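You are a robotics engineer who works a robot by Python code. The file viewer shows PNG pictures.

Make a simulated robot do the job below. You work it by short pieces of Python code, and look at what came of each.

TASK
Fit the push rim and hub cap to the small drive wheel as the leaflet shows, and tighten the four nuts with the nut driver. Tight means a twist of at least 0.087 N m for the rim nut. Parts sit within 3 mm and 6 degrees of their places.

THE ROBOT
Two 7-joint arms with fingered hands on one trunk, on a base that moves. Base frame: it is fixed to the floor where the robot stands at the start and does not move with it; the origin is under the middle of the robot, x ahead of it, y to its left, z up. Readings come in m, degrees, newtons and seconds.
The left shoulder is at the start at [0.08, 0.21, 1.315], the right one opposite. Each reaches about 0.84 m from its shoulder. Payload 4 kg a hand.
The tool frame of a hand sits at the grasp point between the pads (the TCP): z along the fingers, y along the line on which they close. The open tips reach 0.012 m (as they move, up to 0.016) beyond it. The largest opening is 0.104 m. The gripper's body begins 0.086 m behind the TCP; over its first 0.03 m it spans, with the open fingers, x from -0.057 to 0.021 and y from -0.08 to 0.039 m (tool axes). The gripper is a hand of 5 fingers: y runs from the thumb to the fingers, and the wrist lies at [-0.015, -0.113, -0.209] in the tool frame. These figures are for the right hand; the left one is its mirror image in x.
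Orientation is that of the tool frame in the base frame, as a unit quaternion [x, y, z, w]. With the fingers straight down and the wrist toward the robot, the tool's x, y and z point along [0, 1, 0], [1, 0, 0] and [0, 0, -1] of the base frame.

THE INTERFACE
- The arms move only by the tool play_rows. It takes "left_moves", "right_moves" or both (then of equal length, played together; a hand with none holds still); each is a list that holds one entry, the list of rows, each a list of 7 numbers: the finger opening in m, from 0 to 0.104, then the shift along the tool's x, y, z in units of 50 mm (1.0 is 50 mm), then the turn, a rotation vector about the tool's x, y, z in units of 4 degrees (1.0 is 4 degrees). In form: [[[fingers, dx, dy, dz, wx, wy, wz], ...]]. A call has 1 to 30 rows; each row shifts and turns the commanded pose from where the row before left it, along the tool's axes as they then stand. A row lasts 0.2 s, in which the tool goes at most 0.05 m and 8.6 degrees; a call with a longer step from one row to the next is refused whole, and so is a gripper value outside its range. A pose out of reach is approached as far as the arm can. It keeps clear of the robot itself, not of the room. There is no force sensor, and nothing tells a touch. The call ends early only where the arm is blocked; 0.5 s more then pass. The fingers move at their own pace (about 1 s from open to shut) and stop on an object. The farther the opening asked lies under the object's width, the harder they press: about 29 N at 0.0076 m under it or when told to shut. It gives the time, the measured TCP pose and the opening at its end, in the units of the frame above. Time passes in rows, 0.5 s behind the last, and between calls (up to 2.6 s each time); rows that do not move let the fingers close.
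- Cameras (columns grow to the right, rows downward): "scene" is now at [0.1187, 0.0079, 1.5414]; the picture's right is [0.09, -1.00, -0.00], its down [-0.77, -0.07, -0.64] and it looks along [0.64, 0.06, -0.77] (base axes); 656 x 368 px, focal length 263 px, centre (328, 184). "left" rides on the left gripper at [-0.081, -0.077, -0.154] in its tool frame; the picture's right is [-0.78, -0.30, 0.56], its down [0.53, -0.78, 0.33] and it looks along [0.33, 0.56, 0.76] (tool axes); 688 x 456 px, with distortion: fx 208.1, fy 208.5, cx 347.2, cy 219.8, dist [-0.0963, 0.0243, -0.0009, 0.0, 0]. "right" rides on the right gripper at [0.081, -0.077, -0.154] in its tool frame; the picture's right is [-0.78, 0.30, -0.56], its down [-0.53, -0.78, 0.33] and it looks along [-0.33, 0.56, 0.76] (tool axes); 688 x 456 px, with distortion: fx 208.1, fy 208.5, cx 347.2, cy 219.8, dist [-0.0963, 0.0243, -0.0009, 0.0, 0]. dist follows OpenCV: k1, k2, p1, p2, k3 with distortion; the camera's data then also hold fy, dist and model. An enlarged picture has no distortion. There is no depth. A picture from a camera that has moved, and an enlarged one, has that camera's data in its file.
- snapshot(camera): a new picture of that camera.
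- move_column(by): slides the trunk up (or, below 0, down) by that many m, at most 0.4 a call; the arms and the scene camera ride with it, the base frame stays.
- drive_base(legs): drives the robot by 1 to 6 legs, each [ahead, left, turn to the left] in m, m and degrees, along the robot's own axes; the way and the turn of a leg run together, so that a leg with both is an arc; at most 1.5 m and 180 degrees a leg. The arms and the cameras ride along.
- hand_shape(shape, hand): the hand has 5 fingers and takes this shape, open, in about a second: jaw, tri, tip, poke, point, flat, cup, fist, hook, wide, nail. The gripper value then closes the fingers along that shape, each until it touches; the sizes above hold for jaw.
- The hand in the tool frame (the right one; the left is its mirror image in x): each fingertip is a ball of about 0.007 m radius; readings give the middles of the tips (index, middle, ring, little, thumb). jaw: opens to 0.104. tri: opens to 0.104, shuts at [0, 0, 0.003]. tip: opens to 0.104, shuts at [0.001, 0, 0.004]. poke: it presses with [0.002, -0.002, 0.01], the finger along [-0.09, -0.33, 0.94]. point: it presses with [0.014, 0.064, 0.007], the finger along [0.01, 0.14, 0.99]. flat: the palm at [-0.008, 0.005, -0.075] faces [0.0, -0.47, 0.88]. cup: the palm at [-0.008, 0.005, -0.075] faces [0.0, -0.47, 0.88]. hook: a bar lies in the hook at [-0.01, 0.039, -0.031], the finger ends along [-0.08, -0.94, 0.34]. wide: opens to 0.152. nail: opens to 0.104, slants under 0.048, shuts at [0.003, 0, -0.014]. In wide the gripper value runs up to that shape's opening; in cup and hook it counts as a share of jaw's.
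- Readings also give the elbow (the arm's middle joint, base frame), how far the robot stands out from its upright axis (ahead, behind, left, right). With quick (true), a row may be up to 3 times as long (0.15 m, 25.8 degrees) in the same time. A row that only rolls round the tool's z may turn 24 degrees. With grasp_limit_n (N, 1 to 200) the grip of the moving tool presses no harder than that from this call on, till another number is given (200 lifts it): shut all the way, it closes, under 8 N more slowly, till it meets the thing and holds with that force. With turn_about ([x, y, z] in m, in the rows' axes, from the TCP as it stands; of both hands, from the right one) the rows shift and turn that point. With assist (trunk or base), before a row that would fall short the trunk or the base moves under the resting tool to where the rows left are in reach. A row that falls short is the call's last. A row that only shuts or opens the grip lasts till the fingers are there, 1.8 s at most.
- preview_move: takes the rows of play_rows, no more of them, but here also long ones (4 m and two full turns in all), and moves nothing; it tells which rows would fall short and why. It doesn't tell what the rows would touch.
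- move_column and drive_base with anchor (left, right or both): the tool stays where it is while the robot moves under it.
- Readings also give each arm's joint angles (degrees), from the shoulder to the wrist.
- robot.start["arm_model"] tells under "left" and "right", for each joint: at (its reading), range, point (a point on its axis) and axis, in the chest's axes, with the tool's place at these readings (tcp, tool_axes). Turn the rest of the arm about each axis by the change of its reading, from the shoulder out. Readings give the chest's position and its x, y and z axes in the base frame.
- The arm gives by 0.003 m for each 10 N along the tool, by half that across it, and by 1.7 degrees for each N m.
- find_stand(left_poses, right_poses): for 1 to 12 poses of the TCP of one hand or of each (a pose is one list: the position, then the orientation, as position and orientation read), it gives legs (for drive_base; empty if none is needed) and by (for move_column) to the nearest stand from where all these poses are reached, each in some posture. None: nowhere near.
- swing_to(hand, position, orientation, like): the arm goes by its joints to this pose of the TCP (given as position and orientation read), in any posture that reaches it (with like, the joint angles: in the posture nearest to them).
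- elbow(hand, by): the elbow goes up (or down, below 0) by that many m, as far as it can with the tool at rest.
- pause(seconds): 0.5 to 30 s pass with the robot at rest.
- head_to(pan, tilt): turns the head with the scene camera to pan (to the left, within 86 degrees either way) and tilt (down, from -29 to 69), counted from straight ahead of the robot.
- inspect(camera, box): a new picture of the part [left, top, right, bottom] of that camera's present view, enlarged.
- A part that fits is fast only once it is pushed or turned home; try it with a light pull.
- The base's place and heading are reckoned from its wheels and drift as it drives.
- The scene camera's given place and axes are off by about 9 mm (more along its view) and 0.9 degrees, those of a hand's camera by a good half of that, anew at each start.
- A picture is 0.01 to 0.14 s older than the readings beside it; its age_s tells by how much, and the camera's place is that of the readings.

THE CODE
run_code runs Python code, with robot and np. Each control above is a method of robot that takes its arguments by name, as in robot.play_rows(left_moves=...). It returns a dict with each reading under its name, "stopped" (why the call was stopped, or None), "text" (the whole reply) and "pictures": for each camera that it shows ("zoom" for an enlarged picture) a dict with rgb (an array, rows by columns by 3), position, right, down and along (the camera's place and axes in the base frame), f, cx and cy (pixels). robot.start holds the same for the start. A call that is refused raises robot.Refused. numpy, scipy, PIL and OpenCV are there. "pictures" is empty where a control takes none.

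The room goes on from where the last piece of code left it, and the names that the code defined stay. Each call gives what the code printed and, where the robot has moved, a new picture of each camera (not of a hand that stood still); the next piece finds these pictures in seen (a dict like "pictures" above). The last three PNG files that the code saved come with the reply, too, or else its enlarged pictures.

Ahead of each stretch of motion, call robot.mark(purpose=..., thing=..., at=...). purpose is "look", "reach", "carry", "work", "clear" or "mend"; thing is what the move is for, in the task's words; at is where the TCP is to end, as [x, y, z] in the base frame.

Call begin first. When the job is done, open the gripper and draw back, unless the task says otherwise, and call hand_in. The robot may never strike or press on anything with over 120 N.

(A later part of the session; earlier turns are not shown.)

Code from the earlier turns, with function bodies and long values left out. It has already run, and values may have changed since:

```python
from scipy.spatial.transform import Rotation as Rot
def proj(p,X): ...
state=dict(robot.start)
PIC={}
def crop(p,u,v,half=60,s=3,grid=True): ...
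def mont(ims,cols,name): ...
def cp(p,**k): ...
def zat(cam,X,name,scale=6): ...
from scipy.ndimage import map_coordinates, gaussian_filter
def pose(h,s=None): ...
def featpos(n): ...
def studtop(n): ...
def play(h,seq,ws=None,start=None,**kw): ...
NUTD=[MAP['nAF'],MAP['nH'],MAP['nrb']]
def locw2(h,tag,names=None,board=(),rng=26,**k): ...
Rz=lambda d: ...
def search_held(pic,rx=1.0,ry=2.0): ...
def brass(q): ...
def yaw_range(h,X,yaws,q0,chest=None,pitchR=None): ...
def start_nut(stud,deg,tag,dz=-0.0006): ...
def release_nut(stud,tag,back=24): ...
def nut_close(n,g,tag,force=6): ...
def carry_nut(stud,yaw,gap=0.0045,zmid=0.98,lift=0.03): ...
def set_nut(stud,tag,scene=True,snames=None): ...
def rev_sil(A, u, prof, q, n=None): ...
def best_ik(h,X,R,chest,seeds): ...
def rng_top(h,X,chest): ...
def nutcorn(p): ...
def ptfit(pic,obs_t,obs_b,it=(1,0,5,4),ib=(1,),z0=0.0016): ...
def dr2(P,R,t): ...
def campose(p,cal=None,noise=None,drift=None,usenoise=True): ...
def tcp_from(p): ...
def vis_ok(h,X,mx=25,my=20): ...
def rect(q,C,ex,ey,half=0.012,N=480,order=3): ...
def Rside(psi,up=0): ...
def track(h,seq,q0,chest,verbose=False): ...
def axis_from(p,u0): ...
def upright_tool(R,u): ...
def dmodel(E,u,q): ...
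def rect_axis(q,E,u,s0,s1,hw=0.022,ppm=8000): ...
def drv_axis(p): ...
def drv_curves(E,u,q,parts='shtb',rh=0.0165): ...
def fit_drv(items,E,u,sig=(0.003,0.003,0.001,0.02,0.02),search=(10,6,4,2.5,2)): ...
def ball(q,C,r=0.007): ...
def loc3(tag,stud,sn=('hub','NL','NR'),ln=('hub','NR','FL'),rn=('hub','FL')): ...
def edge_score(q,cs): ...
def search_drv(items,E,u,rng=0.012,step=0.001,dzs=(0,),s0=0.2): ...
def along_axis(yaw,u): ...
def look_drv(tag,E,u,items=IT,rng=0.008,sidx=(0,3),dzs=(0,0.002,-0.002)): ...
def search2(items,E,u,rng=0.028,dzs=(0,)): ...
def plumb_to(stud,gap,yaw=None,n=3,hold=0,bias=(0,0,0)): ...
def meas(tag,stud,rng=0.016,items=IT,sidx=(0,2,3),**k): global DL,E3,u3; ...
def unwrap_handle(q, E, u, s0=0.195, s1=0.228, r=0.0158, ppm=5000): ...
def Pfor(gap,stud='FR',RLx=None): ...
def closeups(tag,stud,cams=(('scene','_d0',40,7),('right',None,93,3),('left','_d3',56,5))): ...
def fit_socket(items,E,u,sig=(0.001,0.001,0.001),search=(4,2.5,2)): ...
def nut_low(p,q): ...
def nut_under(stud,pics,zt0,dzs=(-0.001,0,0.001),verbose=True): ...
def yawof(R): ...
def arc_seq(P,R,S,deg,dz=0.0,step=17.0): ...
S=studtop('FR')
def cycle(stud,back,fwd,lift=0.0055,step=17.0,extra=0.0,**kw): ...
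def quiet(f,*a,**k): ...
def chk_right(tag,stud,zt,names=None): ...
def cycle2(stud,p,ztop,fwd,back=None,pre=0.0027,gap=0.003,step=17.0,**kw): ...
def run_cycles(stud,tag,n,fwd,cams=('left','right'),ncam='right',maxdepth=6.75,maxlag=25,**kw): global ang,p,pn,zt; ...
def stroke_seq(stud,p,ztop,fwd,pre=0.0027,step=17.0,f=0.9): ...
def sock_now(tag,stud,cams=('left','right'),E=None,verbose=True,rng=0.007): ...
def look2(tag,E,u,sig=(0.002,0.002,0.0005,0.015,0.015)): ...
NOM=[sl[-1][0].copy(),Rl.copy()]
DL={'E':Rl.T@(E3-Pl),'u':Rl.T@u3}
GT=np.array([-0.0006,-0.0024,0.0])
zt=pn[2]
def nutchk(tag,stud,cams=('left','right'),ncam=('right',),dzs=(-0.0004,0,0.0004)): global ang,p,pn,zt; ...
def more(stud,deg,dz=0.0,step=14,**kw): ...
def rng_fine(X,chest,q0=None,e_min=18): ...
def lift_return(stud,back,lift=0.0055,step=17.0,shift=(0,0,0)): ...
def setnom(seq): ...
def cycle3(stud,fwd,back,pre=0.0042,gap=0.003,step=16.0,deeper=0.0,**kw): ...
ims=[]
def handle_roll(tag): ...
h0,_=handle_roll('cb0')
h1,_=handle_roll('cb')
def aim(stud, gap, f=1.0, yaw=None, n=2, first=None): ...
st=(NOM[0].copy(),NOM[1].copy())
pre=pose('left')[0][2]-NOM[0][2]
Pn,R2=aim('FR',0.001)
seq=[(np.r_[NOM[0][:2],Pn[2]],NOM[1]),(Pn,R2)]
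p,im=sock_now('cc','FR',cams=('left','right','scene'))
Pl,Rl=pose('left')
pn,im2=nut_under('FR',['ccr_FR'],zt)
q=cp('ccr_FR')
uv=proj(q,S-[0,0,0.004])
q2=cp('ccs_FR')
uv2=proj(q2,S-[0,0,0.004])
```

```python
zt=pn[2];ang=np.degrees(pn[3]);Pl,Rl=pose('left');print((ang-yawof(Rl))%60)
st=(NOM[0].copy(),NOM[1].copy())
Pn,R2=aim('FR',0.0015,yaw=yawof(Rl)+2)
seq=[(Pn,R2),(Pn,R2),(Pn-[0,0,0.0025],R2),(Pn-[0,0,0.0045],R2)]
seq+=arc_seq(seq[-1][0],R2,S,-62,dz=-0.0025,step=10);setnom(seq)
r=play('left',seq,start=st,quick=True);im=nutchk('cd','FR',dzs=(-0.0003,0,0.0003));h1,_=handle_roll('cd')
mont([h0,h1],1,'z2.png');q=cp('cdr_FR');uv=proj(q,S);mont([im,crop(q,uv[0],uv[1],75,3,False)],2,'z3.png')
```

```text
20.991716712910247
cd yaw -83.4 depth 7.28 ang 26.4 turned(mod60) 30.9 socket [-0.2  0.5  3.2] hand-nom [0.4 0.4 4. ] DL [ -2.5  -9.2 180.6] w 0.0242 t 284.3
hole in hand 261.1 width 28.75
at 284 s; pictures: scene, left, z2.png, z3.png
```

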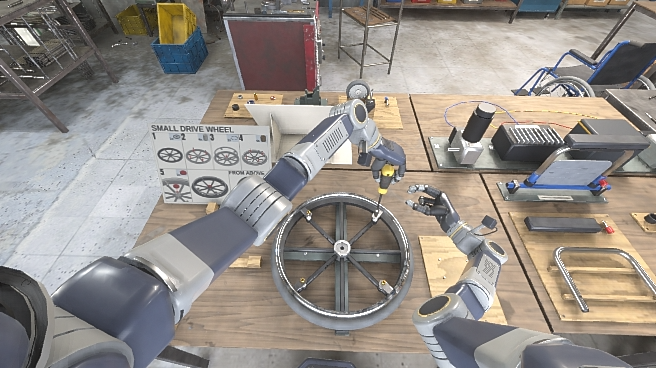

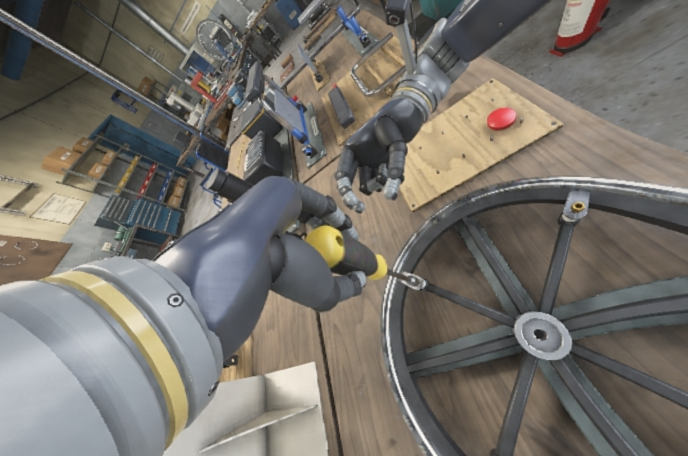

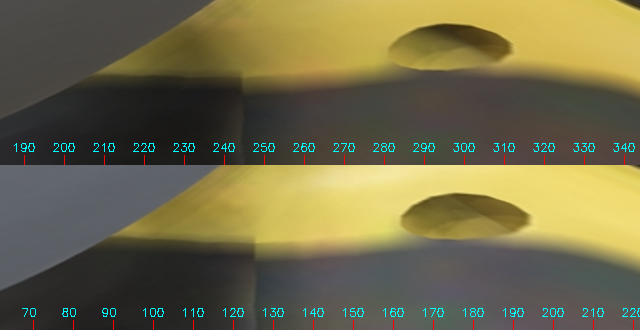

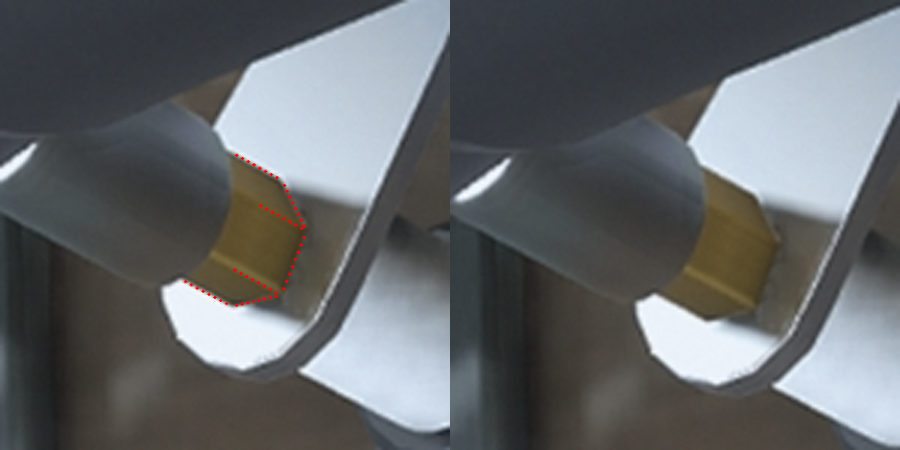

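```python
st=(NOM[0].copy(),NOM[1].copy())
seq=lift_return('FR',100,0.0065,16);setnom(seq)
r=play('left',seq,start=st,quick=True)
p,im=sock_now('ce','FR',cams=('left','right','scene'));Pl,Rl=pose('left');DL['E']=Rl.T@(p-Pl);mont(im,3,'z2.png')
pn,im2=nut_under('FR',['cer_FR'],zt);zt=pn[2];ang=np.degrees(pn[3]);print('phase',(ang-yawof(Rl))%60,DL['E']*1000)
```

```text
socket [-0.09 -1.33  4.62] pred [-0.3 -2.8  5.6] sd [0.09 0.11 0.25] hand-nom [-0.7 -0.8 -0.1]
FR depth mm 7.29 ang 26.5 score 9.9
phase 9.97053767787266 [ -1.1157  -8.6006 181.5482]
at 287 s; pictures: scene, left, z2.png
```

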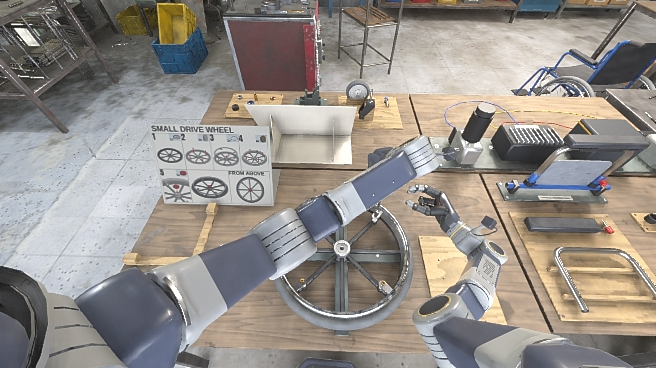

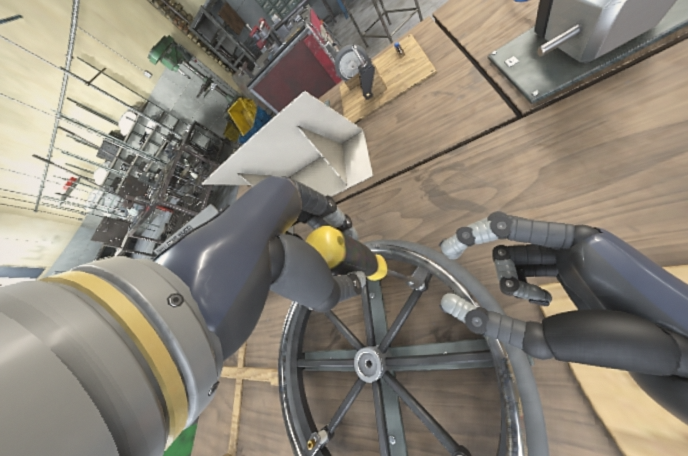

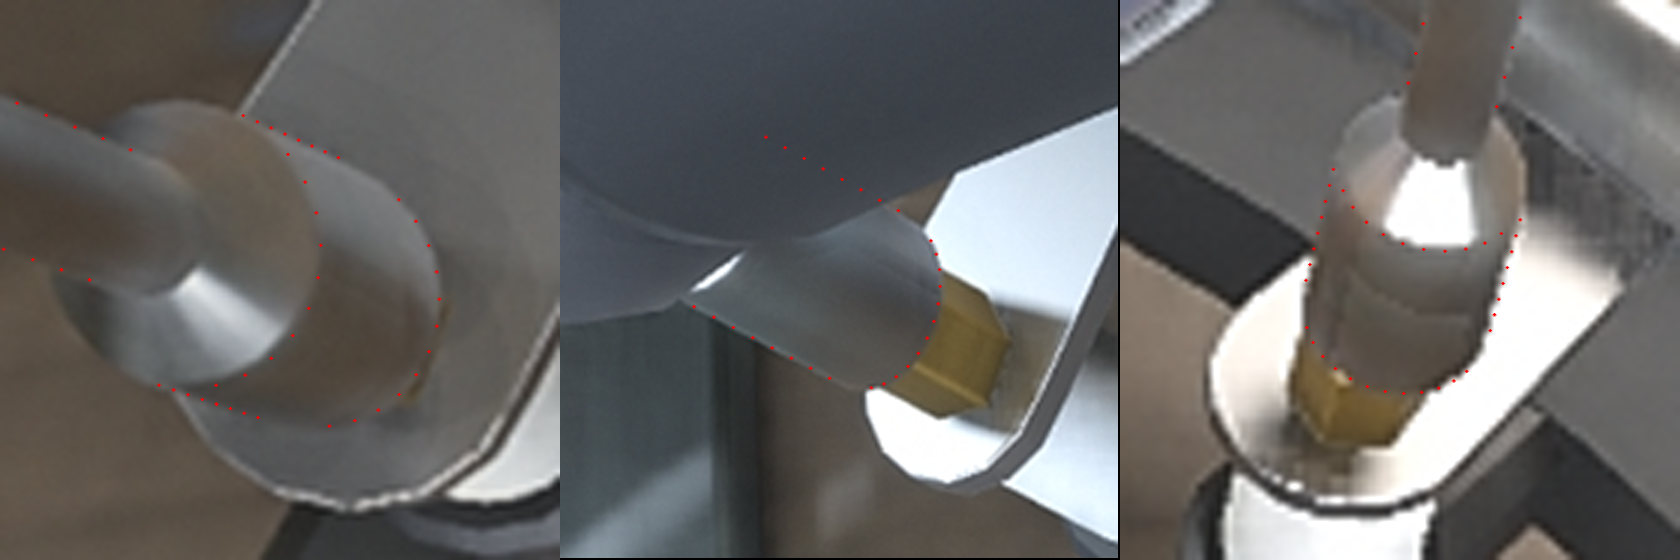

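```python
st=(NOM[0].copy(),NOM[1].copy())
Pn,R2=aim('FR',0.001)
seq=[(Pn,R2),(Pn-[0,0,0.0022],R2),(Pn-[0,0,0.004],R2)]
seq+=arc_seq(seq[-1][0],R2,S,-26,dz=-0.001,step=6);setnom(seq)
r=play('left',seq,start=st);im=nutchk('cf','FR',cams=('left','right','scene'),dzs=(-0.0003,0,0.0003));h1,_=handle_roll('cf')
mont([h0,h1],1,'z2.png');q=cp('cfr_FR');uv=proj(q,S);mont([im,crop(q,uv[0],uv[1],75,3,False)],2,'z3.png')
```

```text
cf yaw -9.5 depth 7.3 ang 25.8 turned(mod60) 0.7 socket [0.1 0.1 2.7] hand-nom [-0.8 -0.7  3.1] DL [ -2.5  -9.  181.4] w 0.0245 t 288.6
hole in hand 253.0 width 17.75
at 289 s; pictures: scene, left, z2.png, z3.png
```

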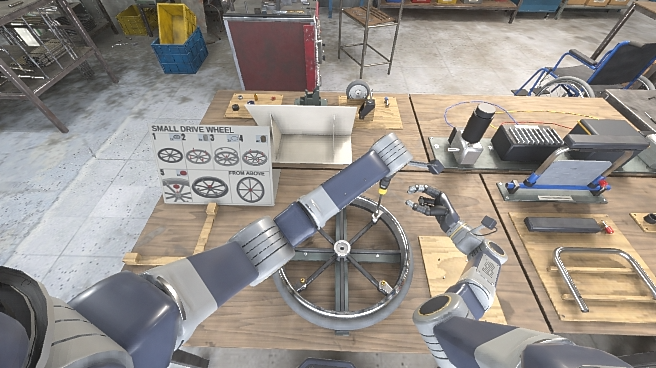

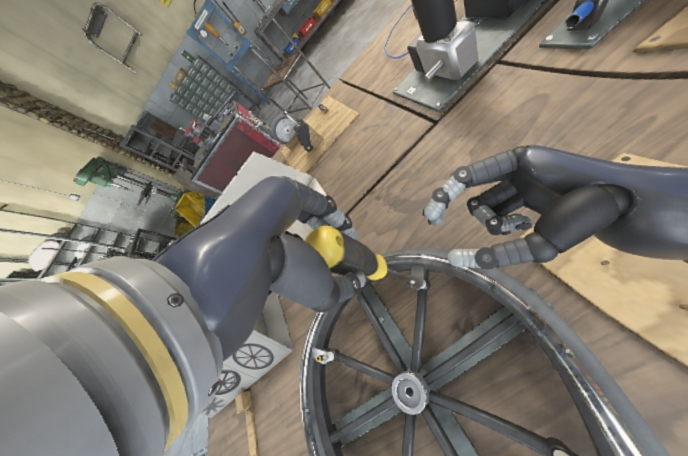

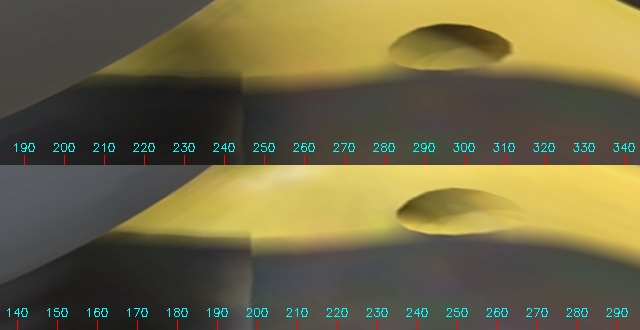

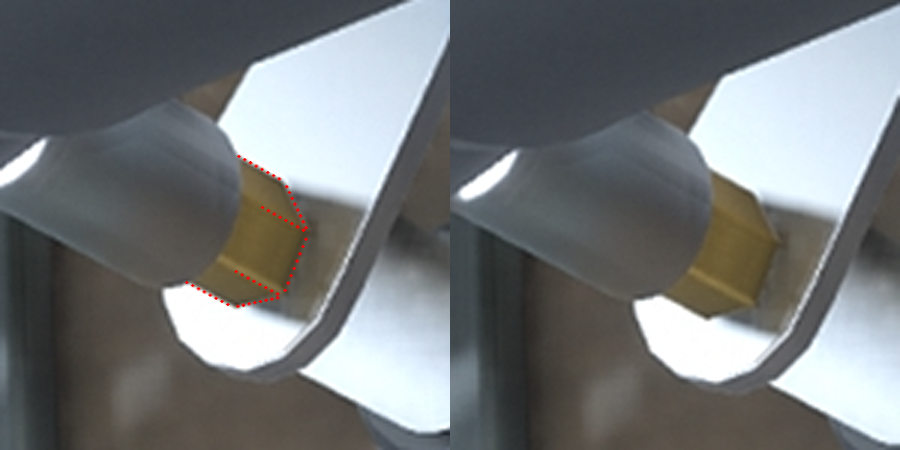

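```python
st=(NOM[0].copy(),NOM[1].copy())
seq=arc_seq(NOM[0],NOM[1],S,11,dz=-0.002,step=4);setnom(seq)
r=play('left',seq,start=st);im=nutchk('cg','FR',cams=('left','right','scene'),dzs=(-0.0003,0,0.0003));h1,_=handle_roll('cg')
mont([h0,h1],1,'z2.png');q=cp('cgr_FR');uv=proj(q,S);mont([im,crop(q,uv[0],uv[1],75,3,False)],2,'z3.png')
```

```text
cg yaw 1.1 depth 7.25 ang 26.0 turned(mod60) 59.8 socket [0.4 0.  1.2] hand-nom [-1.  -0.3  3.1] DL [ -1.7  -8.3 181. ] w 0.0248 t 289.6
hole in hand 261.2 width 18.75
at 290 s; pictures: scene, left, z2.png, z3.png
```

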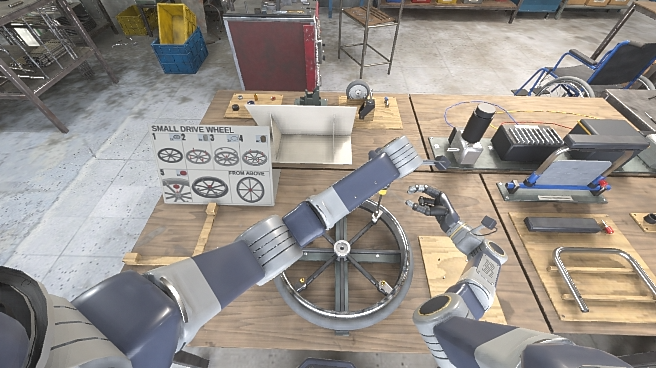

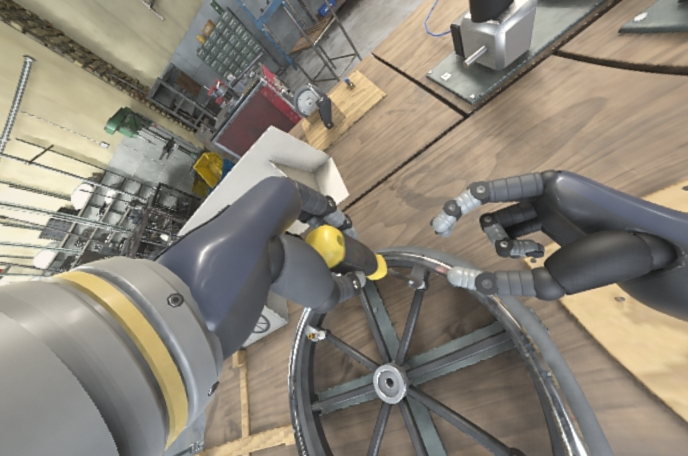

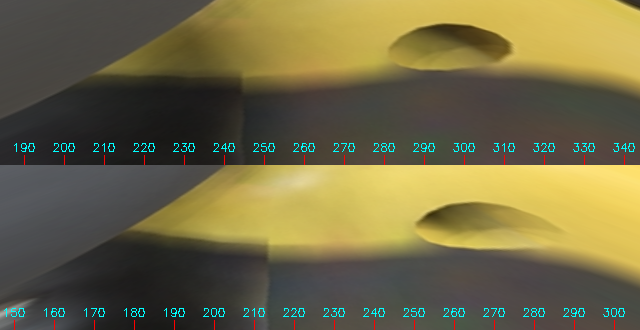

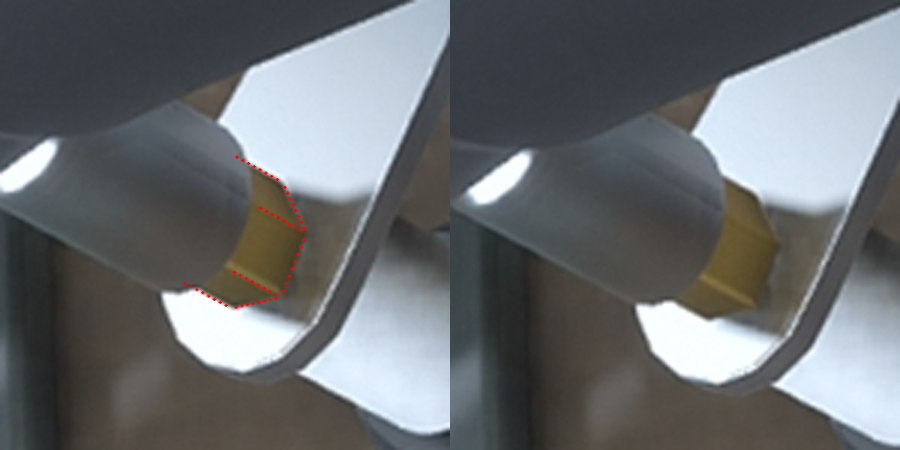

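```python
st=(NOM[0].copy(),NOM[1].copy())
seq=arc_seq(NOM[0],NOM[1],S,-5,dz=-0.0025,step=2.5);setnom(seq)
r=play('left',seq,start=st);im=nutchk('ch','FR',cams=('left','right','scene'),dzs=(-0.0003,0,0.0003));h1,_=handle_roll('ch')
mont([h0,h1],1,'z2.png');q=cp('chr_FR');uv=proj(q,S);mont([im,crop(q,uv[0],uv[1],75,3,False)],2,'z3.png')
```

```text
ch yaw -3.7 depth 7.4 ang 24.3 turned(mod60) 1.7 socket [ 0.3  0.1 -3.3] hand-nom [-1.  -0.   1.3] DL [ -2.9  -8.2 181.2] w 0.0245 t 290.5
hole in hand 259.3 width 18.75
at 291 s; pictures: scene, left, z2.png, z3.png
```

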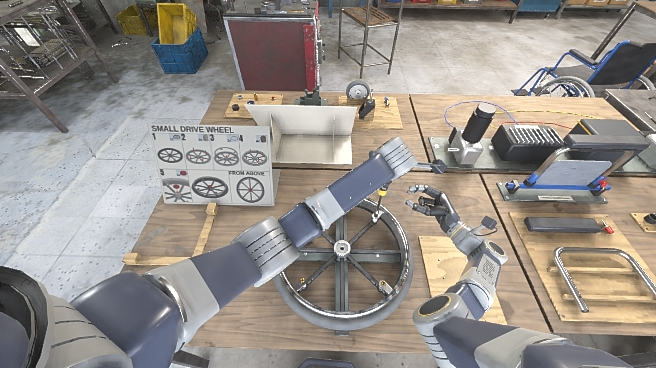

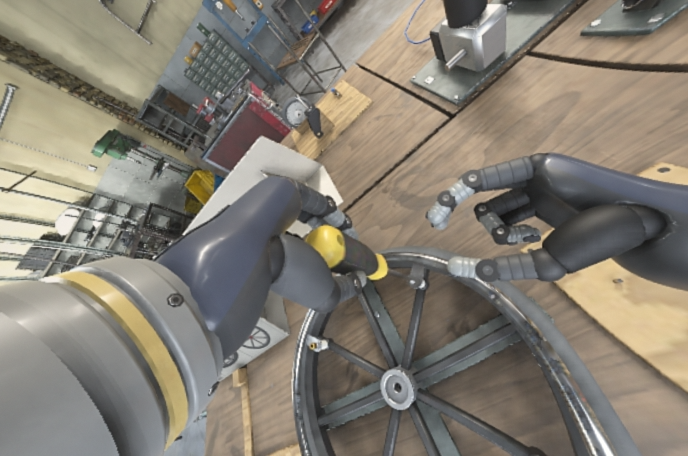

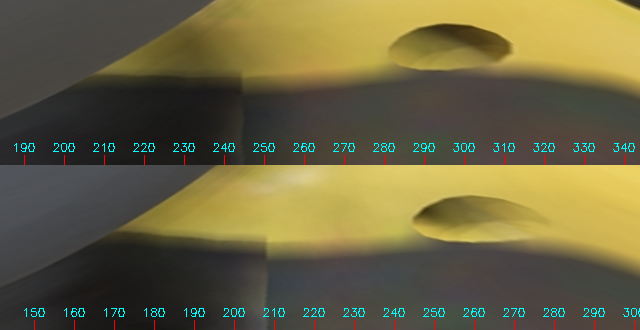

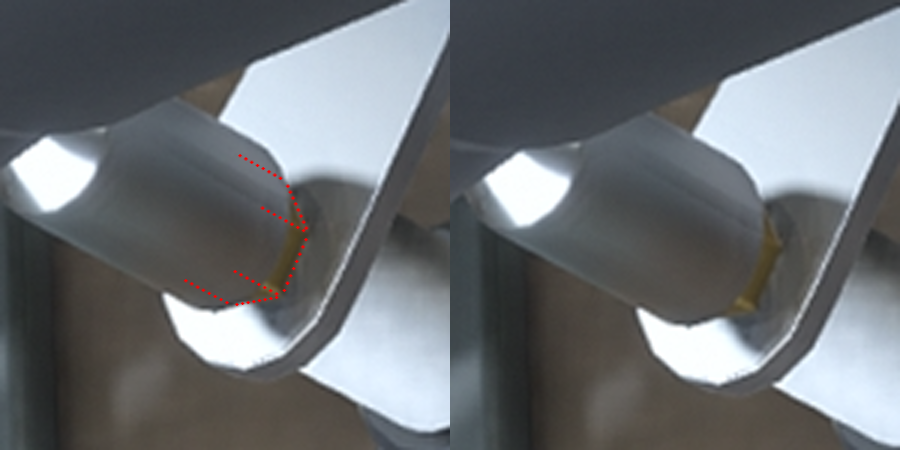

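```python
robot.mark(purpose='work',thing='nut',at=pose('left')[0].tolist())
st=(NOM[0].copy(),NOM[1].copy())
seq=arc_seq(NOM[0],NOM[1],S,-35,dz=0,step=7);setnom(seq)
r=play('left',seq,start=st);im=nutchk('ci','FR',cams=('left','right','scene'),dzs=(-0.0003,0,0.0003));h2,_=handle_roll('ci')
print(state['left_fingertips'],'yaw nom',yawof(NOM[1]))
mont([h1,h2],1,'z2.png');q=cp('cir_FR');uv=proj(q,S);mont([im,crop(q,uv[0],uv[1],75,3,False)],2,'z3.png')
```

```text
ci yaw -38.7 depth 7.41 ang 53.3 turned(mod60) 31.0 socket [ 0.  -0.1 -3.4] hand-nom [-1.4  0.1  1.4] DL [ -2.6  -7.8 181.4] w 0.024 t 292.1
hole in hand 258.0 width 18.75
[[-0.0095, 0.0178, 0.0039], [0.0089, 0.0151, 0.0046], [0.0249, -0.0047, -0.0648], [0.0374, -0.0061, -0.0703], [-0.0008, -0.0234, 0.0015]] yaw nom -38.89628508524662
at 292 s; pictures: scene, left, z2.png, z3.png
```

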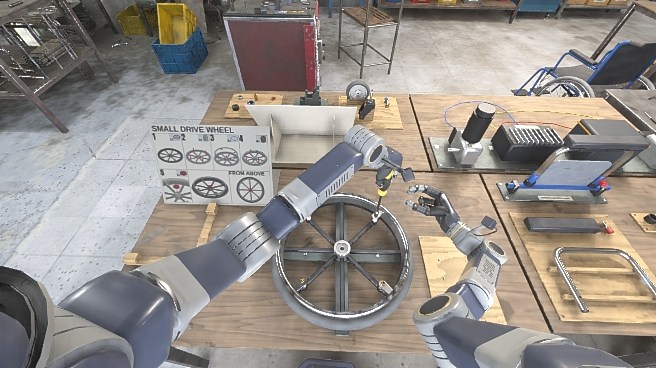

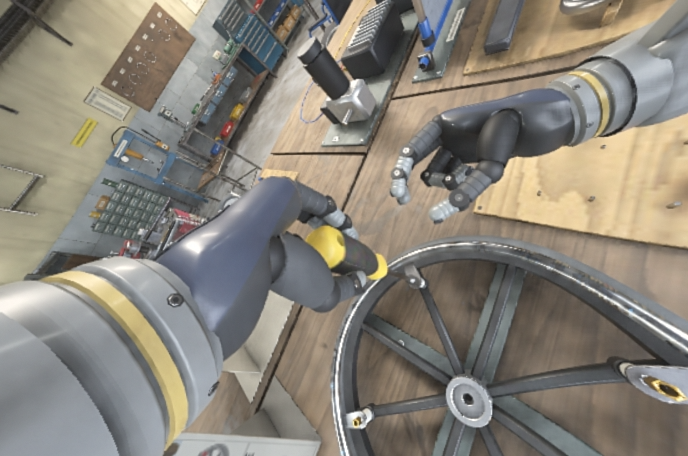

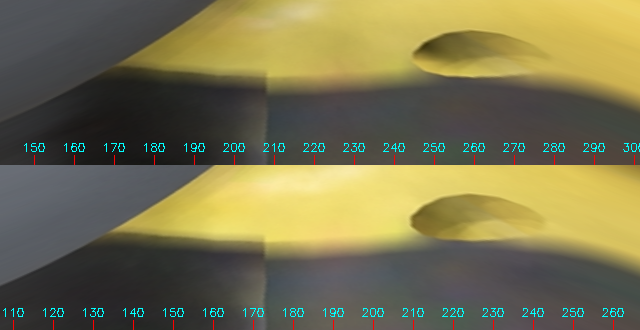

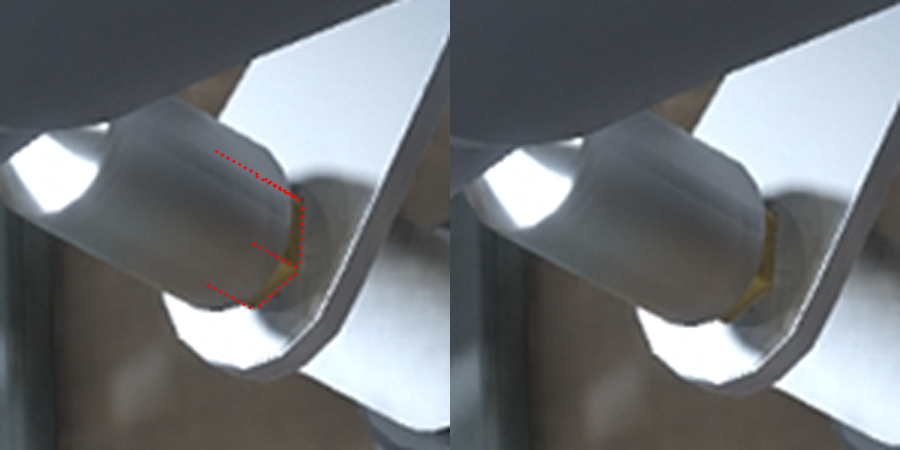

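```python
st=(NOM[0].copy(),NOM[1].copy())
seq=arc_seq(NOM[0],NOM[1],S,-46,dz=0,step=8.4);setnom(seq)
r=play('left',seq,start=st);im=nutchk('cj','FR',cams=('left','right','scene'),dzs=(-0.0003,0,0.0003));h3,_=handle_roll('cj')
print(state['left_fingertips'],'yaw nom',yawof(NOM[1]))
mont([h1,h2,h3],1,'z2.png');q=cp('cjr_FR');uv=proj(q,S);mont([im,crop(q,uv[0],uv[1],75,3,False)],2,'z3.png')
```

```text
cj yaw -84.8 depth 7.5 ang 55.1 turned(mod60) 58.2 socket [-0.1 -0.1 -3.4] hand-nom [-2.2  0.9  1.1] DL [ -0.6  -7.6 181.2] w 0.024 t 294.0
hole in hand 266.5 width 29.25
[[-0.0095, 0.0178, 0.0039], [0.0089, 0.0151, 0.0046], [0.0249, -0.0047, -0.0648], [0.0374, -0.0061, -0.0703], [-0.0008, -0.0234, 0.0015]] yaw nom -84.89628508524662
at 294 s; pictures: scene, left, z2.png, z3.png
```

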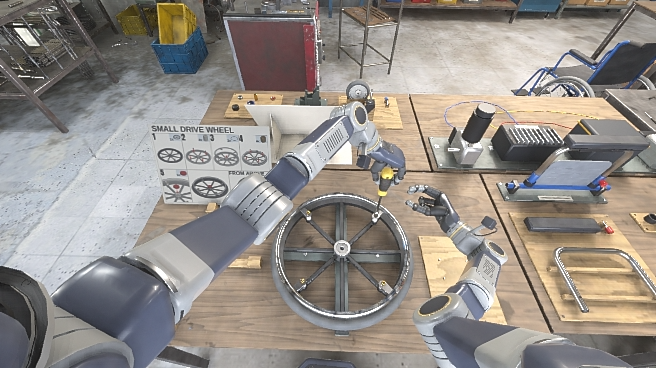

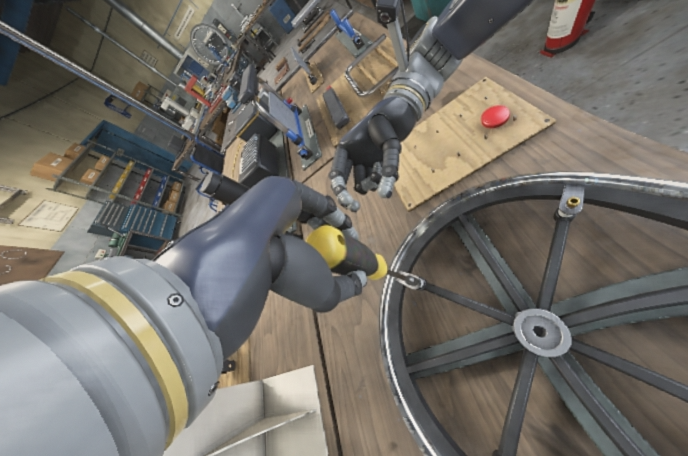

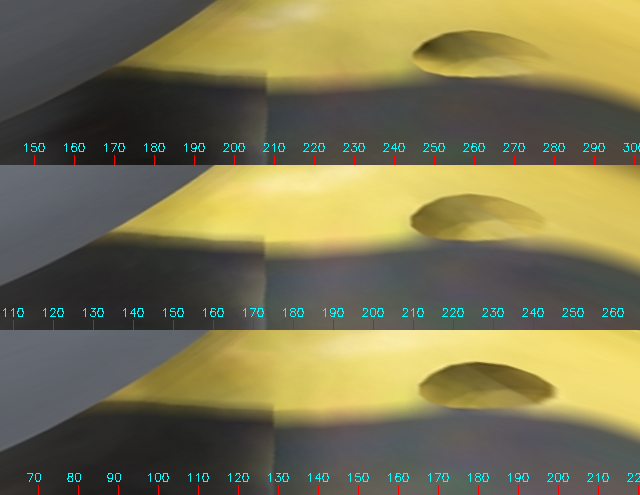

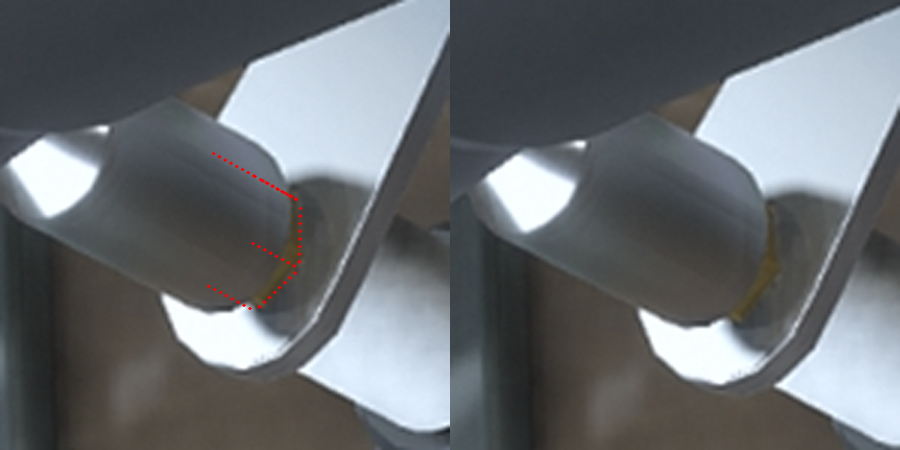

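```python
st=(NOM[0].copy(),NOM[1].copy())
seq=lift_return('FR',123,0.0105,16);setnom(seq)
r=play('left',seq,start=st,quick=True)
p,im=sock_now('ck','FR');Pl,Rl=pose('left');DL['E']=Rl.T@(p-Pl);mont(im,3,'z2.png')
pn,im2=nut_under('FR',['ckr_FR'],zt);zt=pn[2];ang=np.degrees(pn[3]);print('phase',(ang-yawof(Rl))%60,DL['E']*1000,yawof(Rl))
q=cp('ckr_FR');uv=proj(q,S-[0,0,0.004]);mont([crop(q,uv[0],uv[1],50,7,False)],2,'z3.png')
```

```text
socket [-0.31 -0.95  5.01] pred [1.4 1.2 5.5] sd [0.08 0.17 0.25] hand-nom [ 0.9 -1.5 -0.4]
FR depth mm 7.38 ang 5.3 score 10.4
phase 26.97192812163089 [ -1.2667 -10.2697 181.6213] 38.374068553214265
at 297 s; pictures: scene, left, z2.png, z3.png
```

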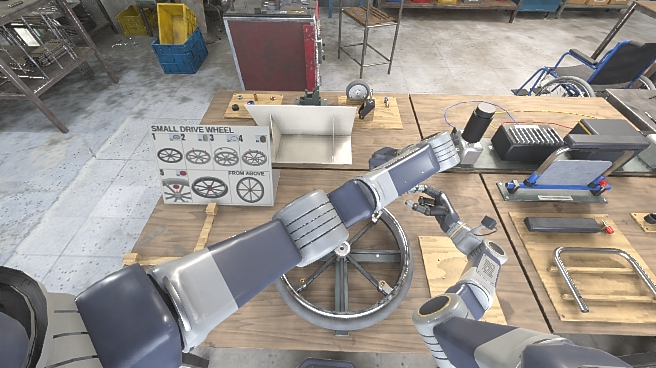

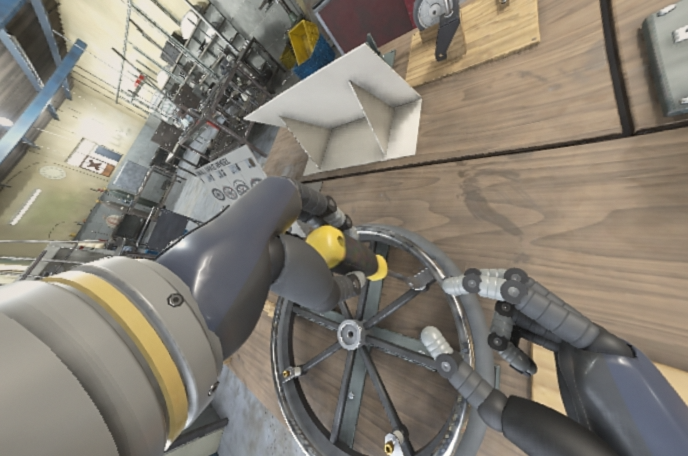

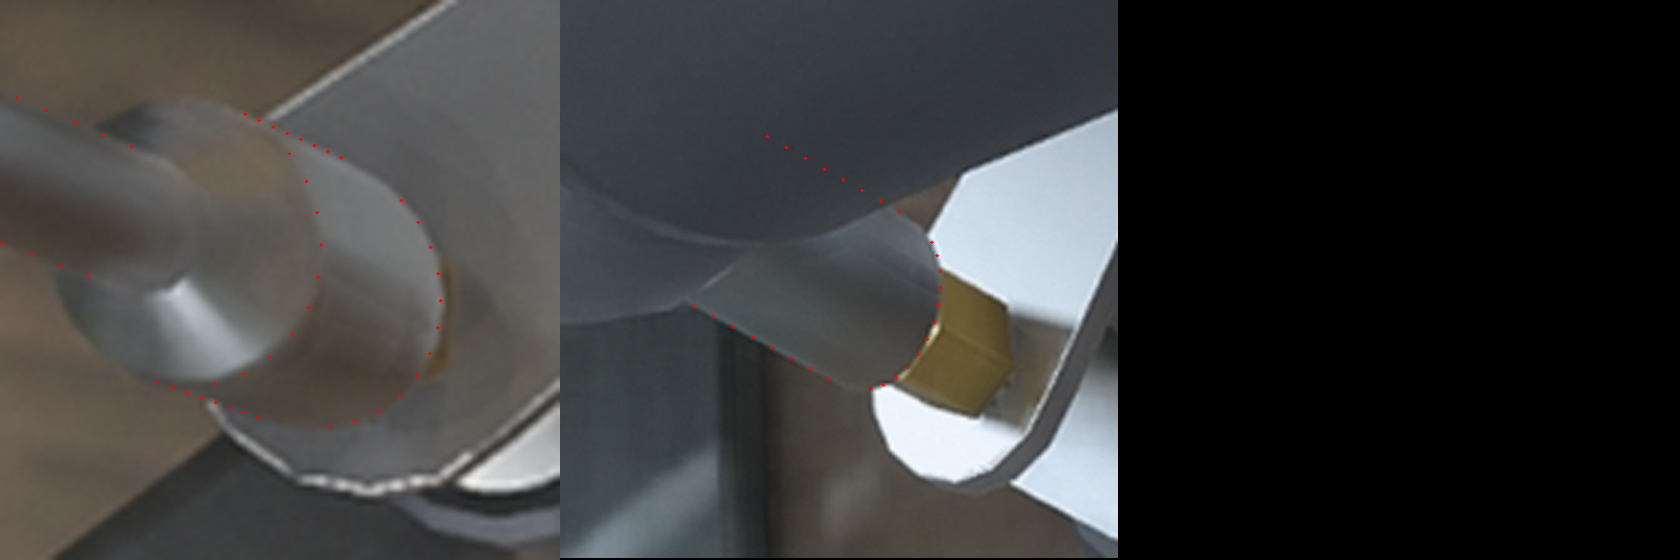

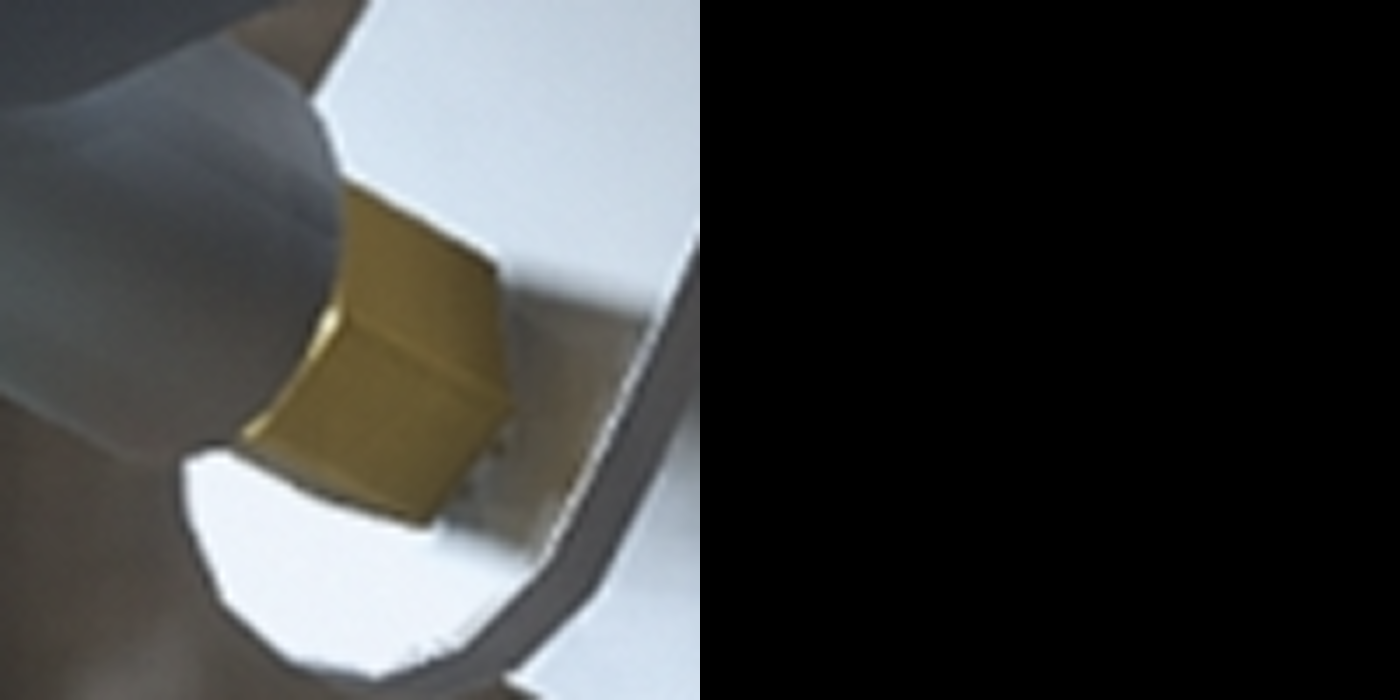

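```python
def seat_seq(stud,turn=5,deep=0.0062,yaw=None):
    Pn,R2=aim(stud,0.001,yaw=yaw);S=studtop(stud)
    seq=[(Pn,R2)]*(2 if np.linalg.norm((p-S)[:2])>0.0025 else 1)+[(Pn-[0,0,0.0035],R2)]
    return seq+arc_seq(seq[-1][0],R2,S,-turn,dz=-(deep-0.0025),step=turn/1.5)
st=(NOM[0].copy(),NOM[1].copy())
seq=seat_seq('FR',4);seq+=arc_seq(*seq[-1],S,-58,step=8.4);setnom(seq)
r=play('left',seq,start=st);im=nutchk('cl','FR',cams=('left','right','scene'),dzs=(-0.0003,0,0.0003));h4,_=handle_roll('cl')
print(state['left_fingertips'],'yaw nom',yawof(NOM[1]))
mont([h2,h3,h4],1,'z2.png');q=cp('clr_FR');uv=proj(q,S);mont([im,crop(q,uv[0],uv[1],75,3,False)],2,'z3.png')
```

```text
cl yaw -23.8 depth 7.59 ang 13.1 turned(mod60) 52.3 socket [ 0.1 -0.2 -2.6] hand-nom [-2.3 -0.2  0.1] DL [ -2.4  -7.8 181.9] w 0.0243 t 299.7
hole in hand 263.5 width 22.0
[[-0.0091, 0.0177, 0.0043], [0.0074, 0.0141, 0.0026], [0.0249, -0.0047, -0.0648], [0.0374, -0.0061, -0.0703], [-0.0015, -0.0227, 0.0023]] yaw nom -23.8902242216245
at 300 s; pictures: scene, left, z2.png, z3.png
```

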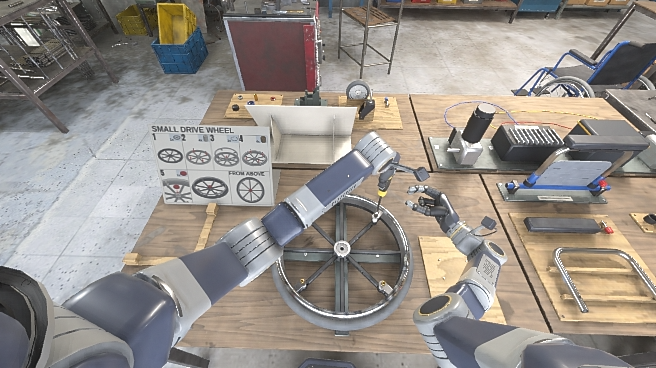

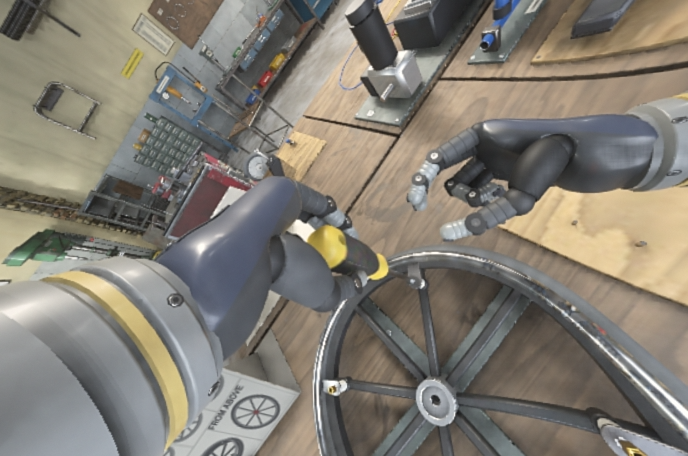

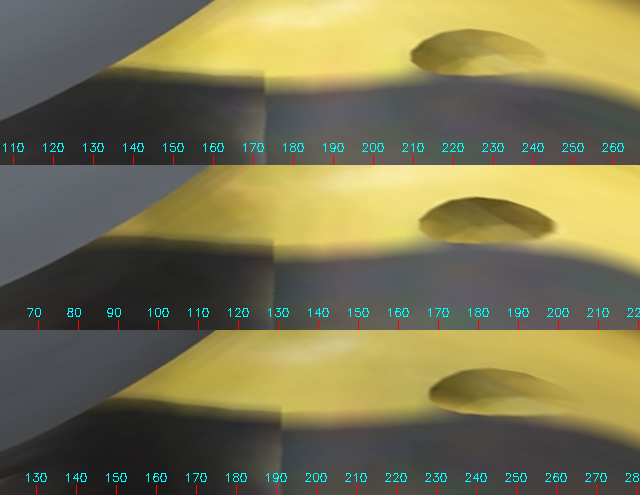

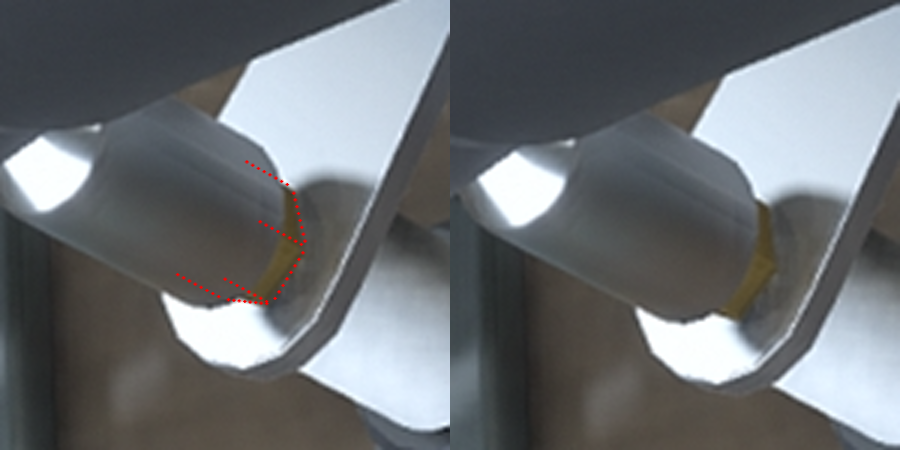

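```python
st=(NOM[0].copy(),NOM[1].copy())
seq=arc_seq(NOM[0],NOM[1],S,-60,dz=0,step=8.4);setnom(seq)
r=play('left',seq,start=st);im=nutchk('cm','FR',cams=('left','right','scene'),dzs=(-0.0003,0,0.0003));h5,_=handle_roll('cm')
print(state['left_fingertips'],'yaw nom',yawof(NOM[1]))
mont([h3,h4,h5],1,'z2.png');q=cp('cmr_FR');uv=proj(q,S);mont([im,crop(q,uv[0],uv[1],75,3,False)],2,'z3.png')
```

```text
cm yaw -83.7 depth 7.59 ang 13.2 turned(mod60) 59.9 socket [-0.3 -0.3 -2.6] hand-nom [-1.3  0.8 -0.1] DL [ -1.8  -9.  181.7] w 0.0242 t 302.0
hole in hand 273.7 width 28.0
[[-0.0075, 0.0167, 0.0043], [0.0094, 0.0143, 0.0029], [0.0249, -0.0047, -0.0648], [0.0374, -0.0061, -0.0703], [-0.0021, -0.0231, 0.0018]] yaw nom -83.89022422162449
at 302 s; pictures: scene, left, z2.png, z3.png
```

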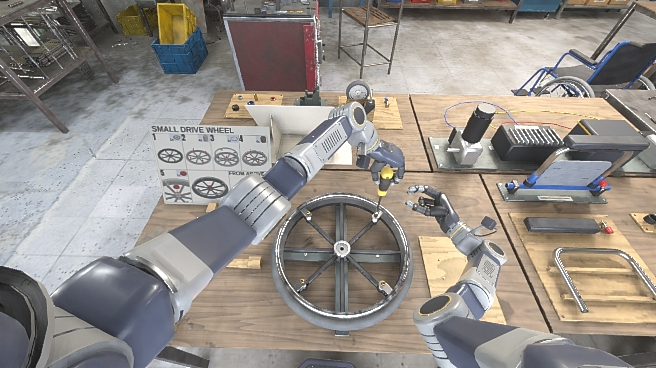

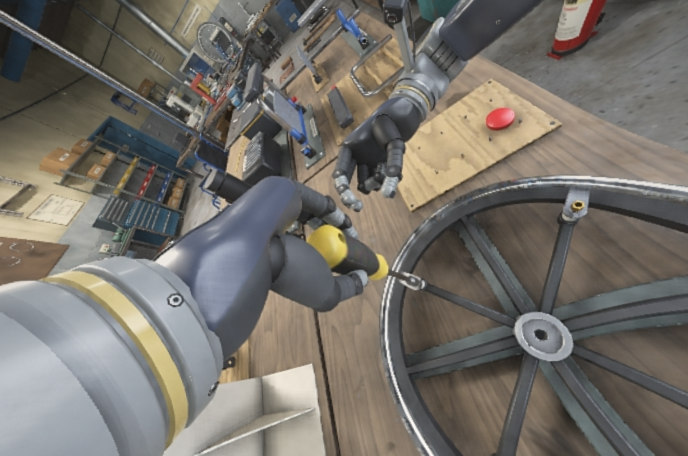

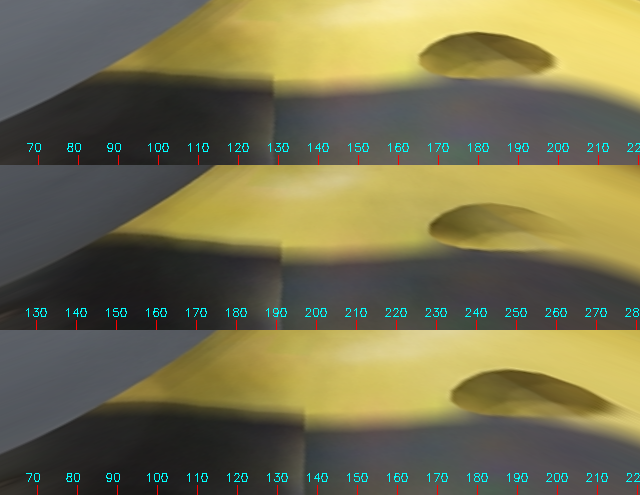

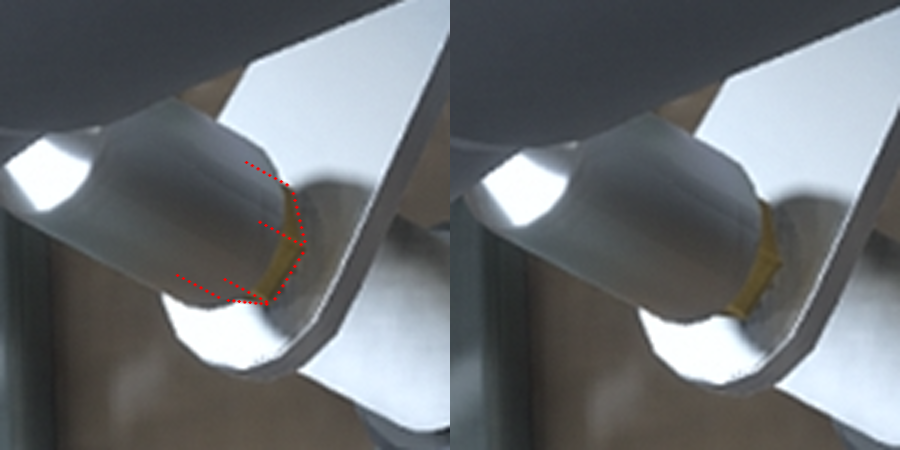

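```python
def fine_left(tag,names=('hub','NR','FL','NL','FR')):
    quiet(locw2,'left',tag,[n for n in names if vis_ok('left',featpos(n),45,30)],rng=30,sp=0.002,sr=0.3)
    Pl,Rl=pose('left');return Rot.from_matrix(Rl@NOM[1].T).as_rotvec(degrees=True)
a=PIC['clr_FR'];b=PIC['cmr_FR'];ua=proj(cp(a),S);ub=proj(cp(b),S)
ca,cb_=crop(a,ua[0],ua[1],45,7,False),crop(b,ub[0],ub[1],45,7,False)
e0=fine_left('cm2');print('loaded',e0.round(3),state['left_joint angles'],state['left_orientation'])
st=(NOM[0].copy(),NOM[1].copy());seq=[(NOM[0]+[0,0,0.005],NOM[1]),(NOM[0]+[0,0,0.0085],NOM[1])];setnom(seq)
r=play('left',seq,start=st)
im=nutchk('cn','FR',cams=('left','right','scene'),dzs=(-0.0003,0,0.0003));e1=fine_left('cn2');print('free',e1.round(3),state['left_joint angles'],state['left_orientation']);h6,_=handle_roll('cn')
print(state['left_fingertips'])
mont([h4,h5,h6],1,'z2.png');q=cp('cnr_FR');uv=proj(q,S-[0,0,0.003]);mont([ca,cb_,crop(q,uv[0],uv[1],45,7,False)],3,'z3.png')
```

```text
loaded [-0.18   0.186  0.1  ] [-16.2, 64.3, -27.8, 23.9, 60.5, -65.8, -66.1] [0.998, 0.056, 0.003, 0.023]
cn yaw -83.7 depth 7.29 ang 11.8 turned(mod60) 1.4 socket [-0.3 -0.1 -1.5] hand-nom [-1.   0.7 -6.6] DL [ -1.9  -8.3 182.6] w 0.0226 t 302.9
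free [0.157 0.376 0.194] [-15.8, 64.0, -28.0, 25.5, 59.9, -66.6, -64.8] [0.998, 0.056, 0.003, 0.02]
hole in hand 271.8 width 28.25
[[-0.0092, 0.0165, 0.0041], [0.0093, 0.0154, 0.0037], [0.0249, -0.0047, -0.0648], [0.0374, -0.0061, -0.0703], [-0.0009, -0.0234, 0.0026]]
at 303 s; pictures: scene, left, z2.png, z3.png
```

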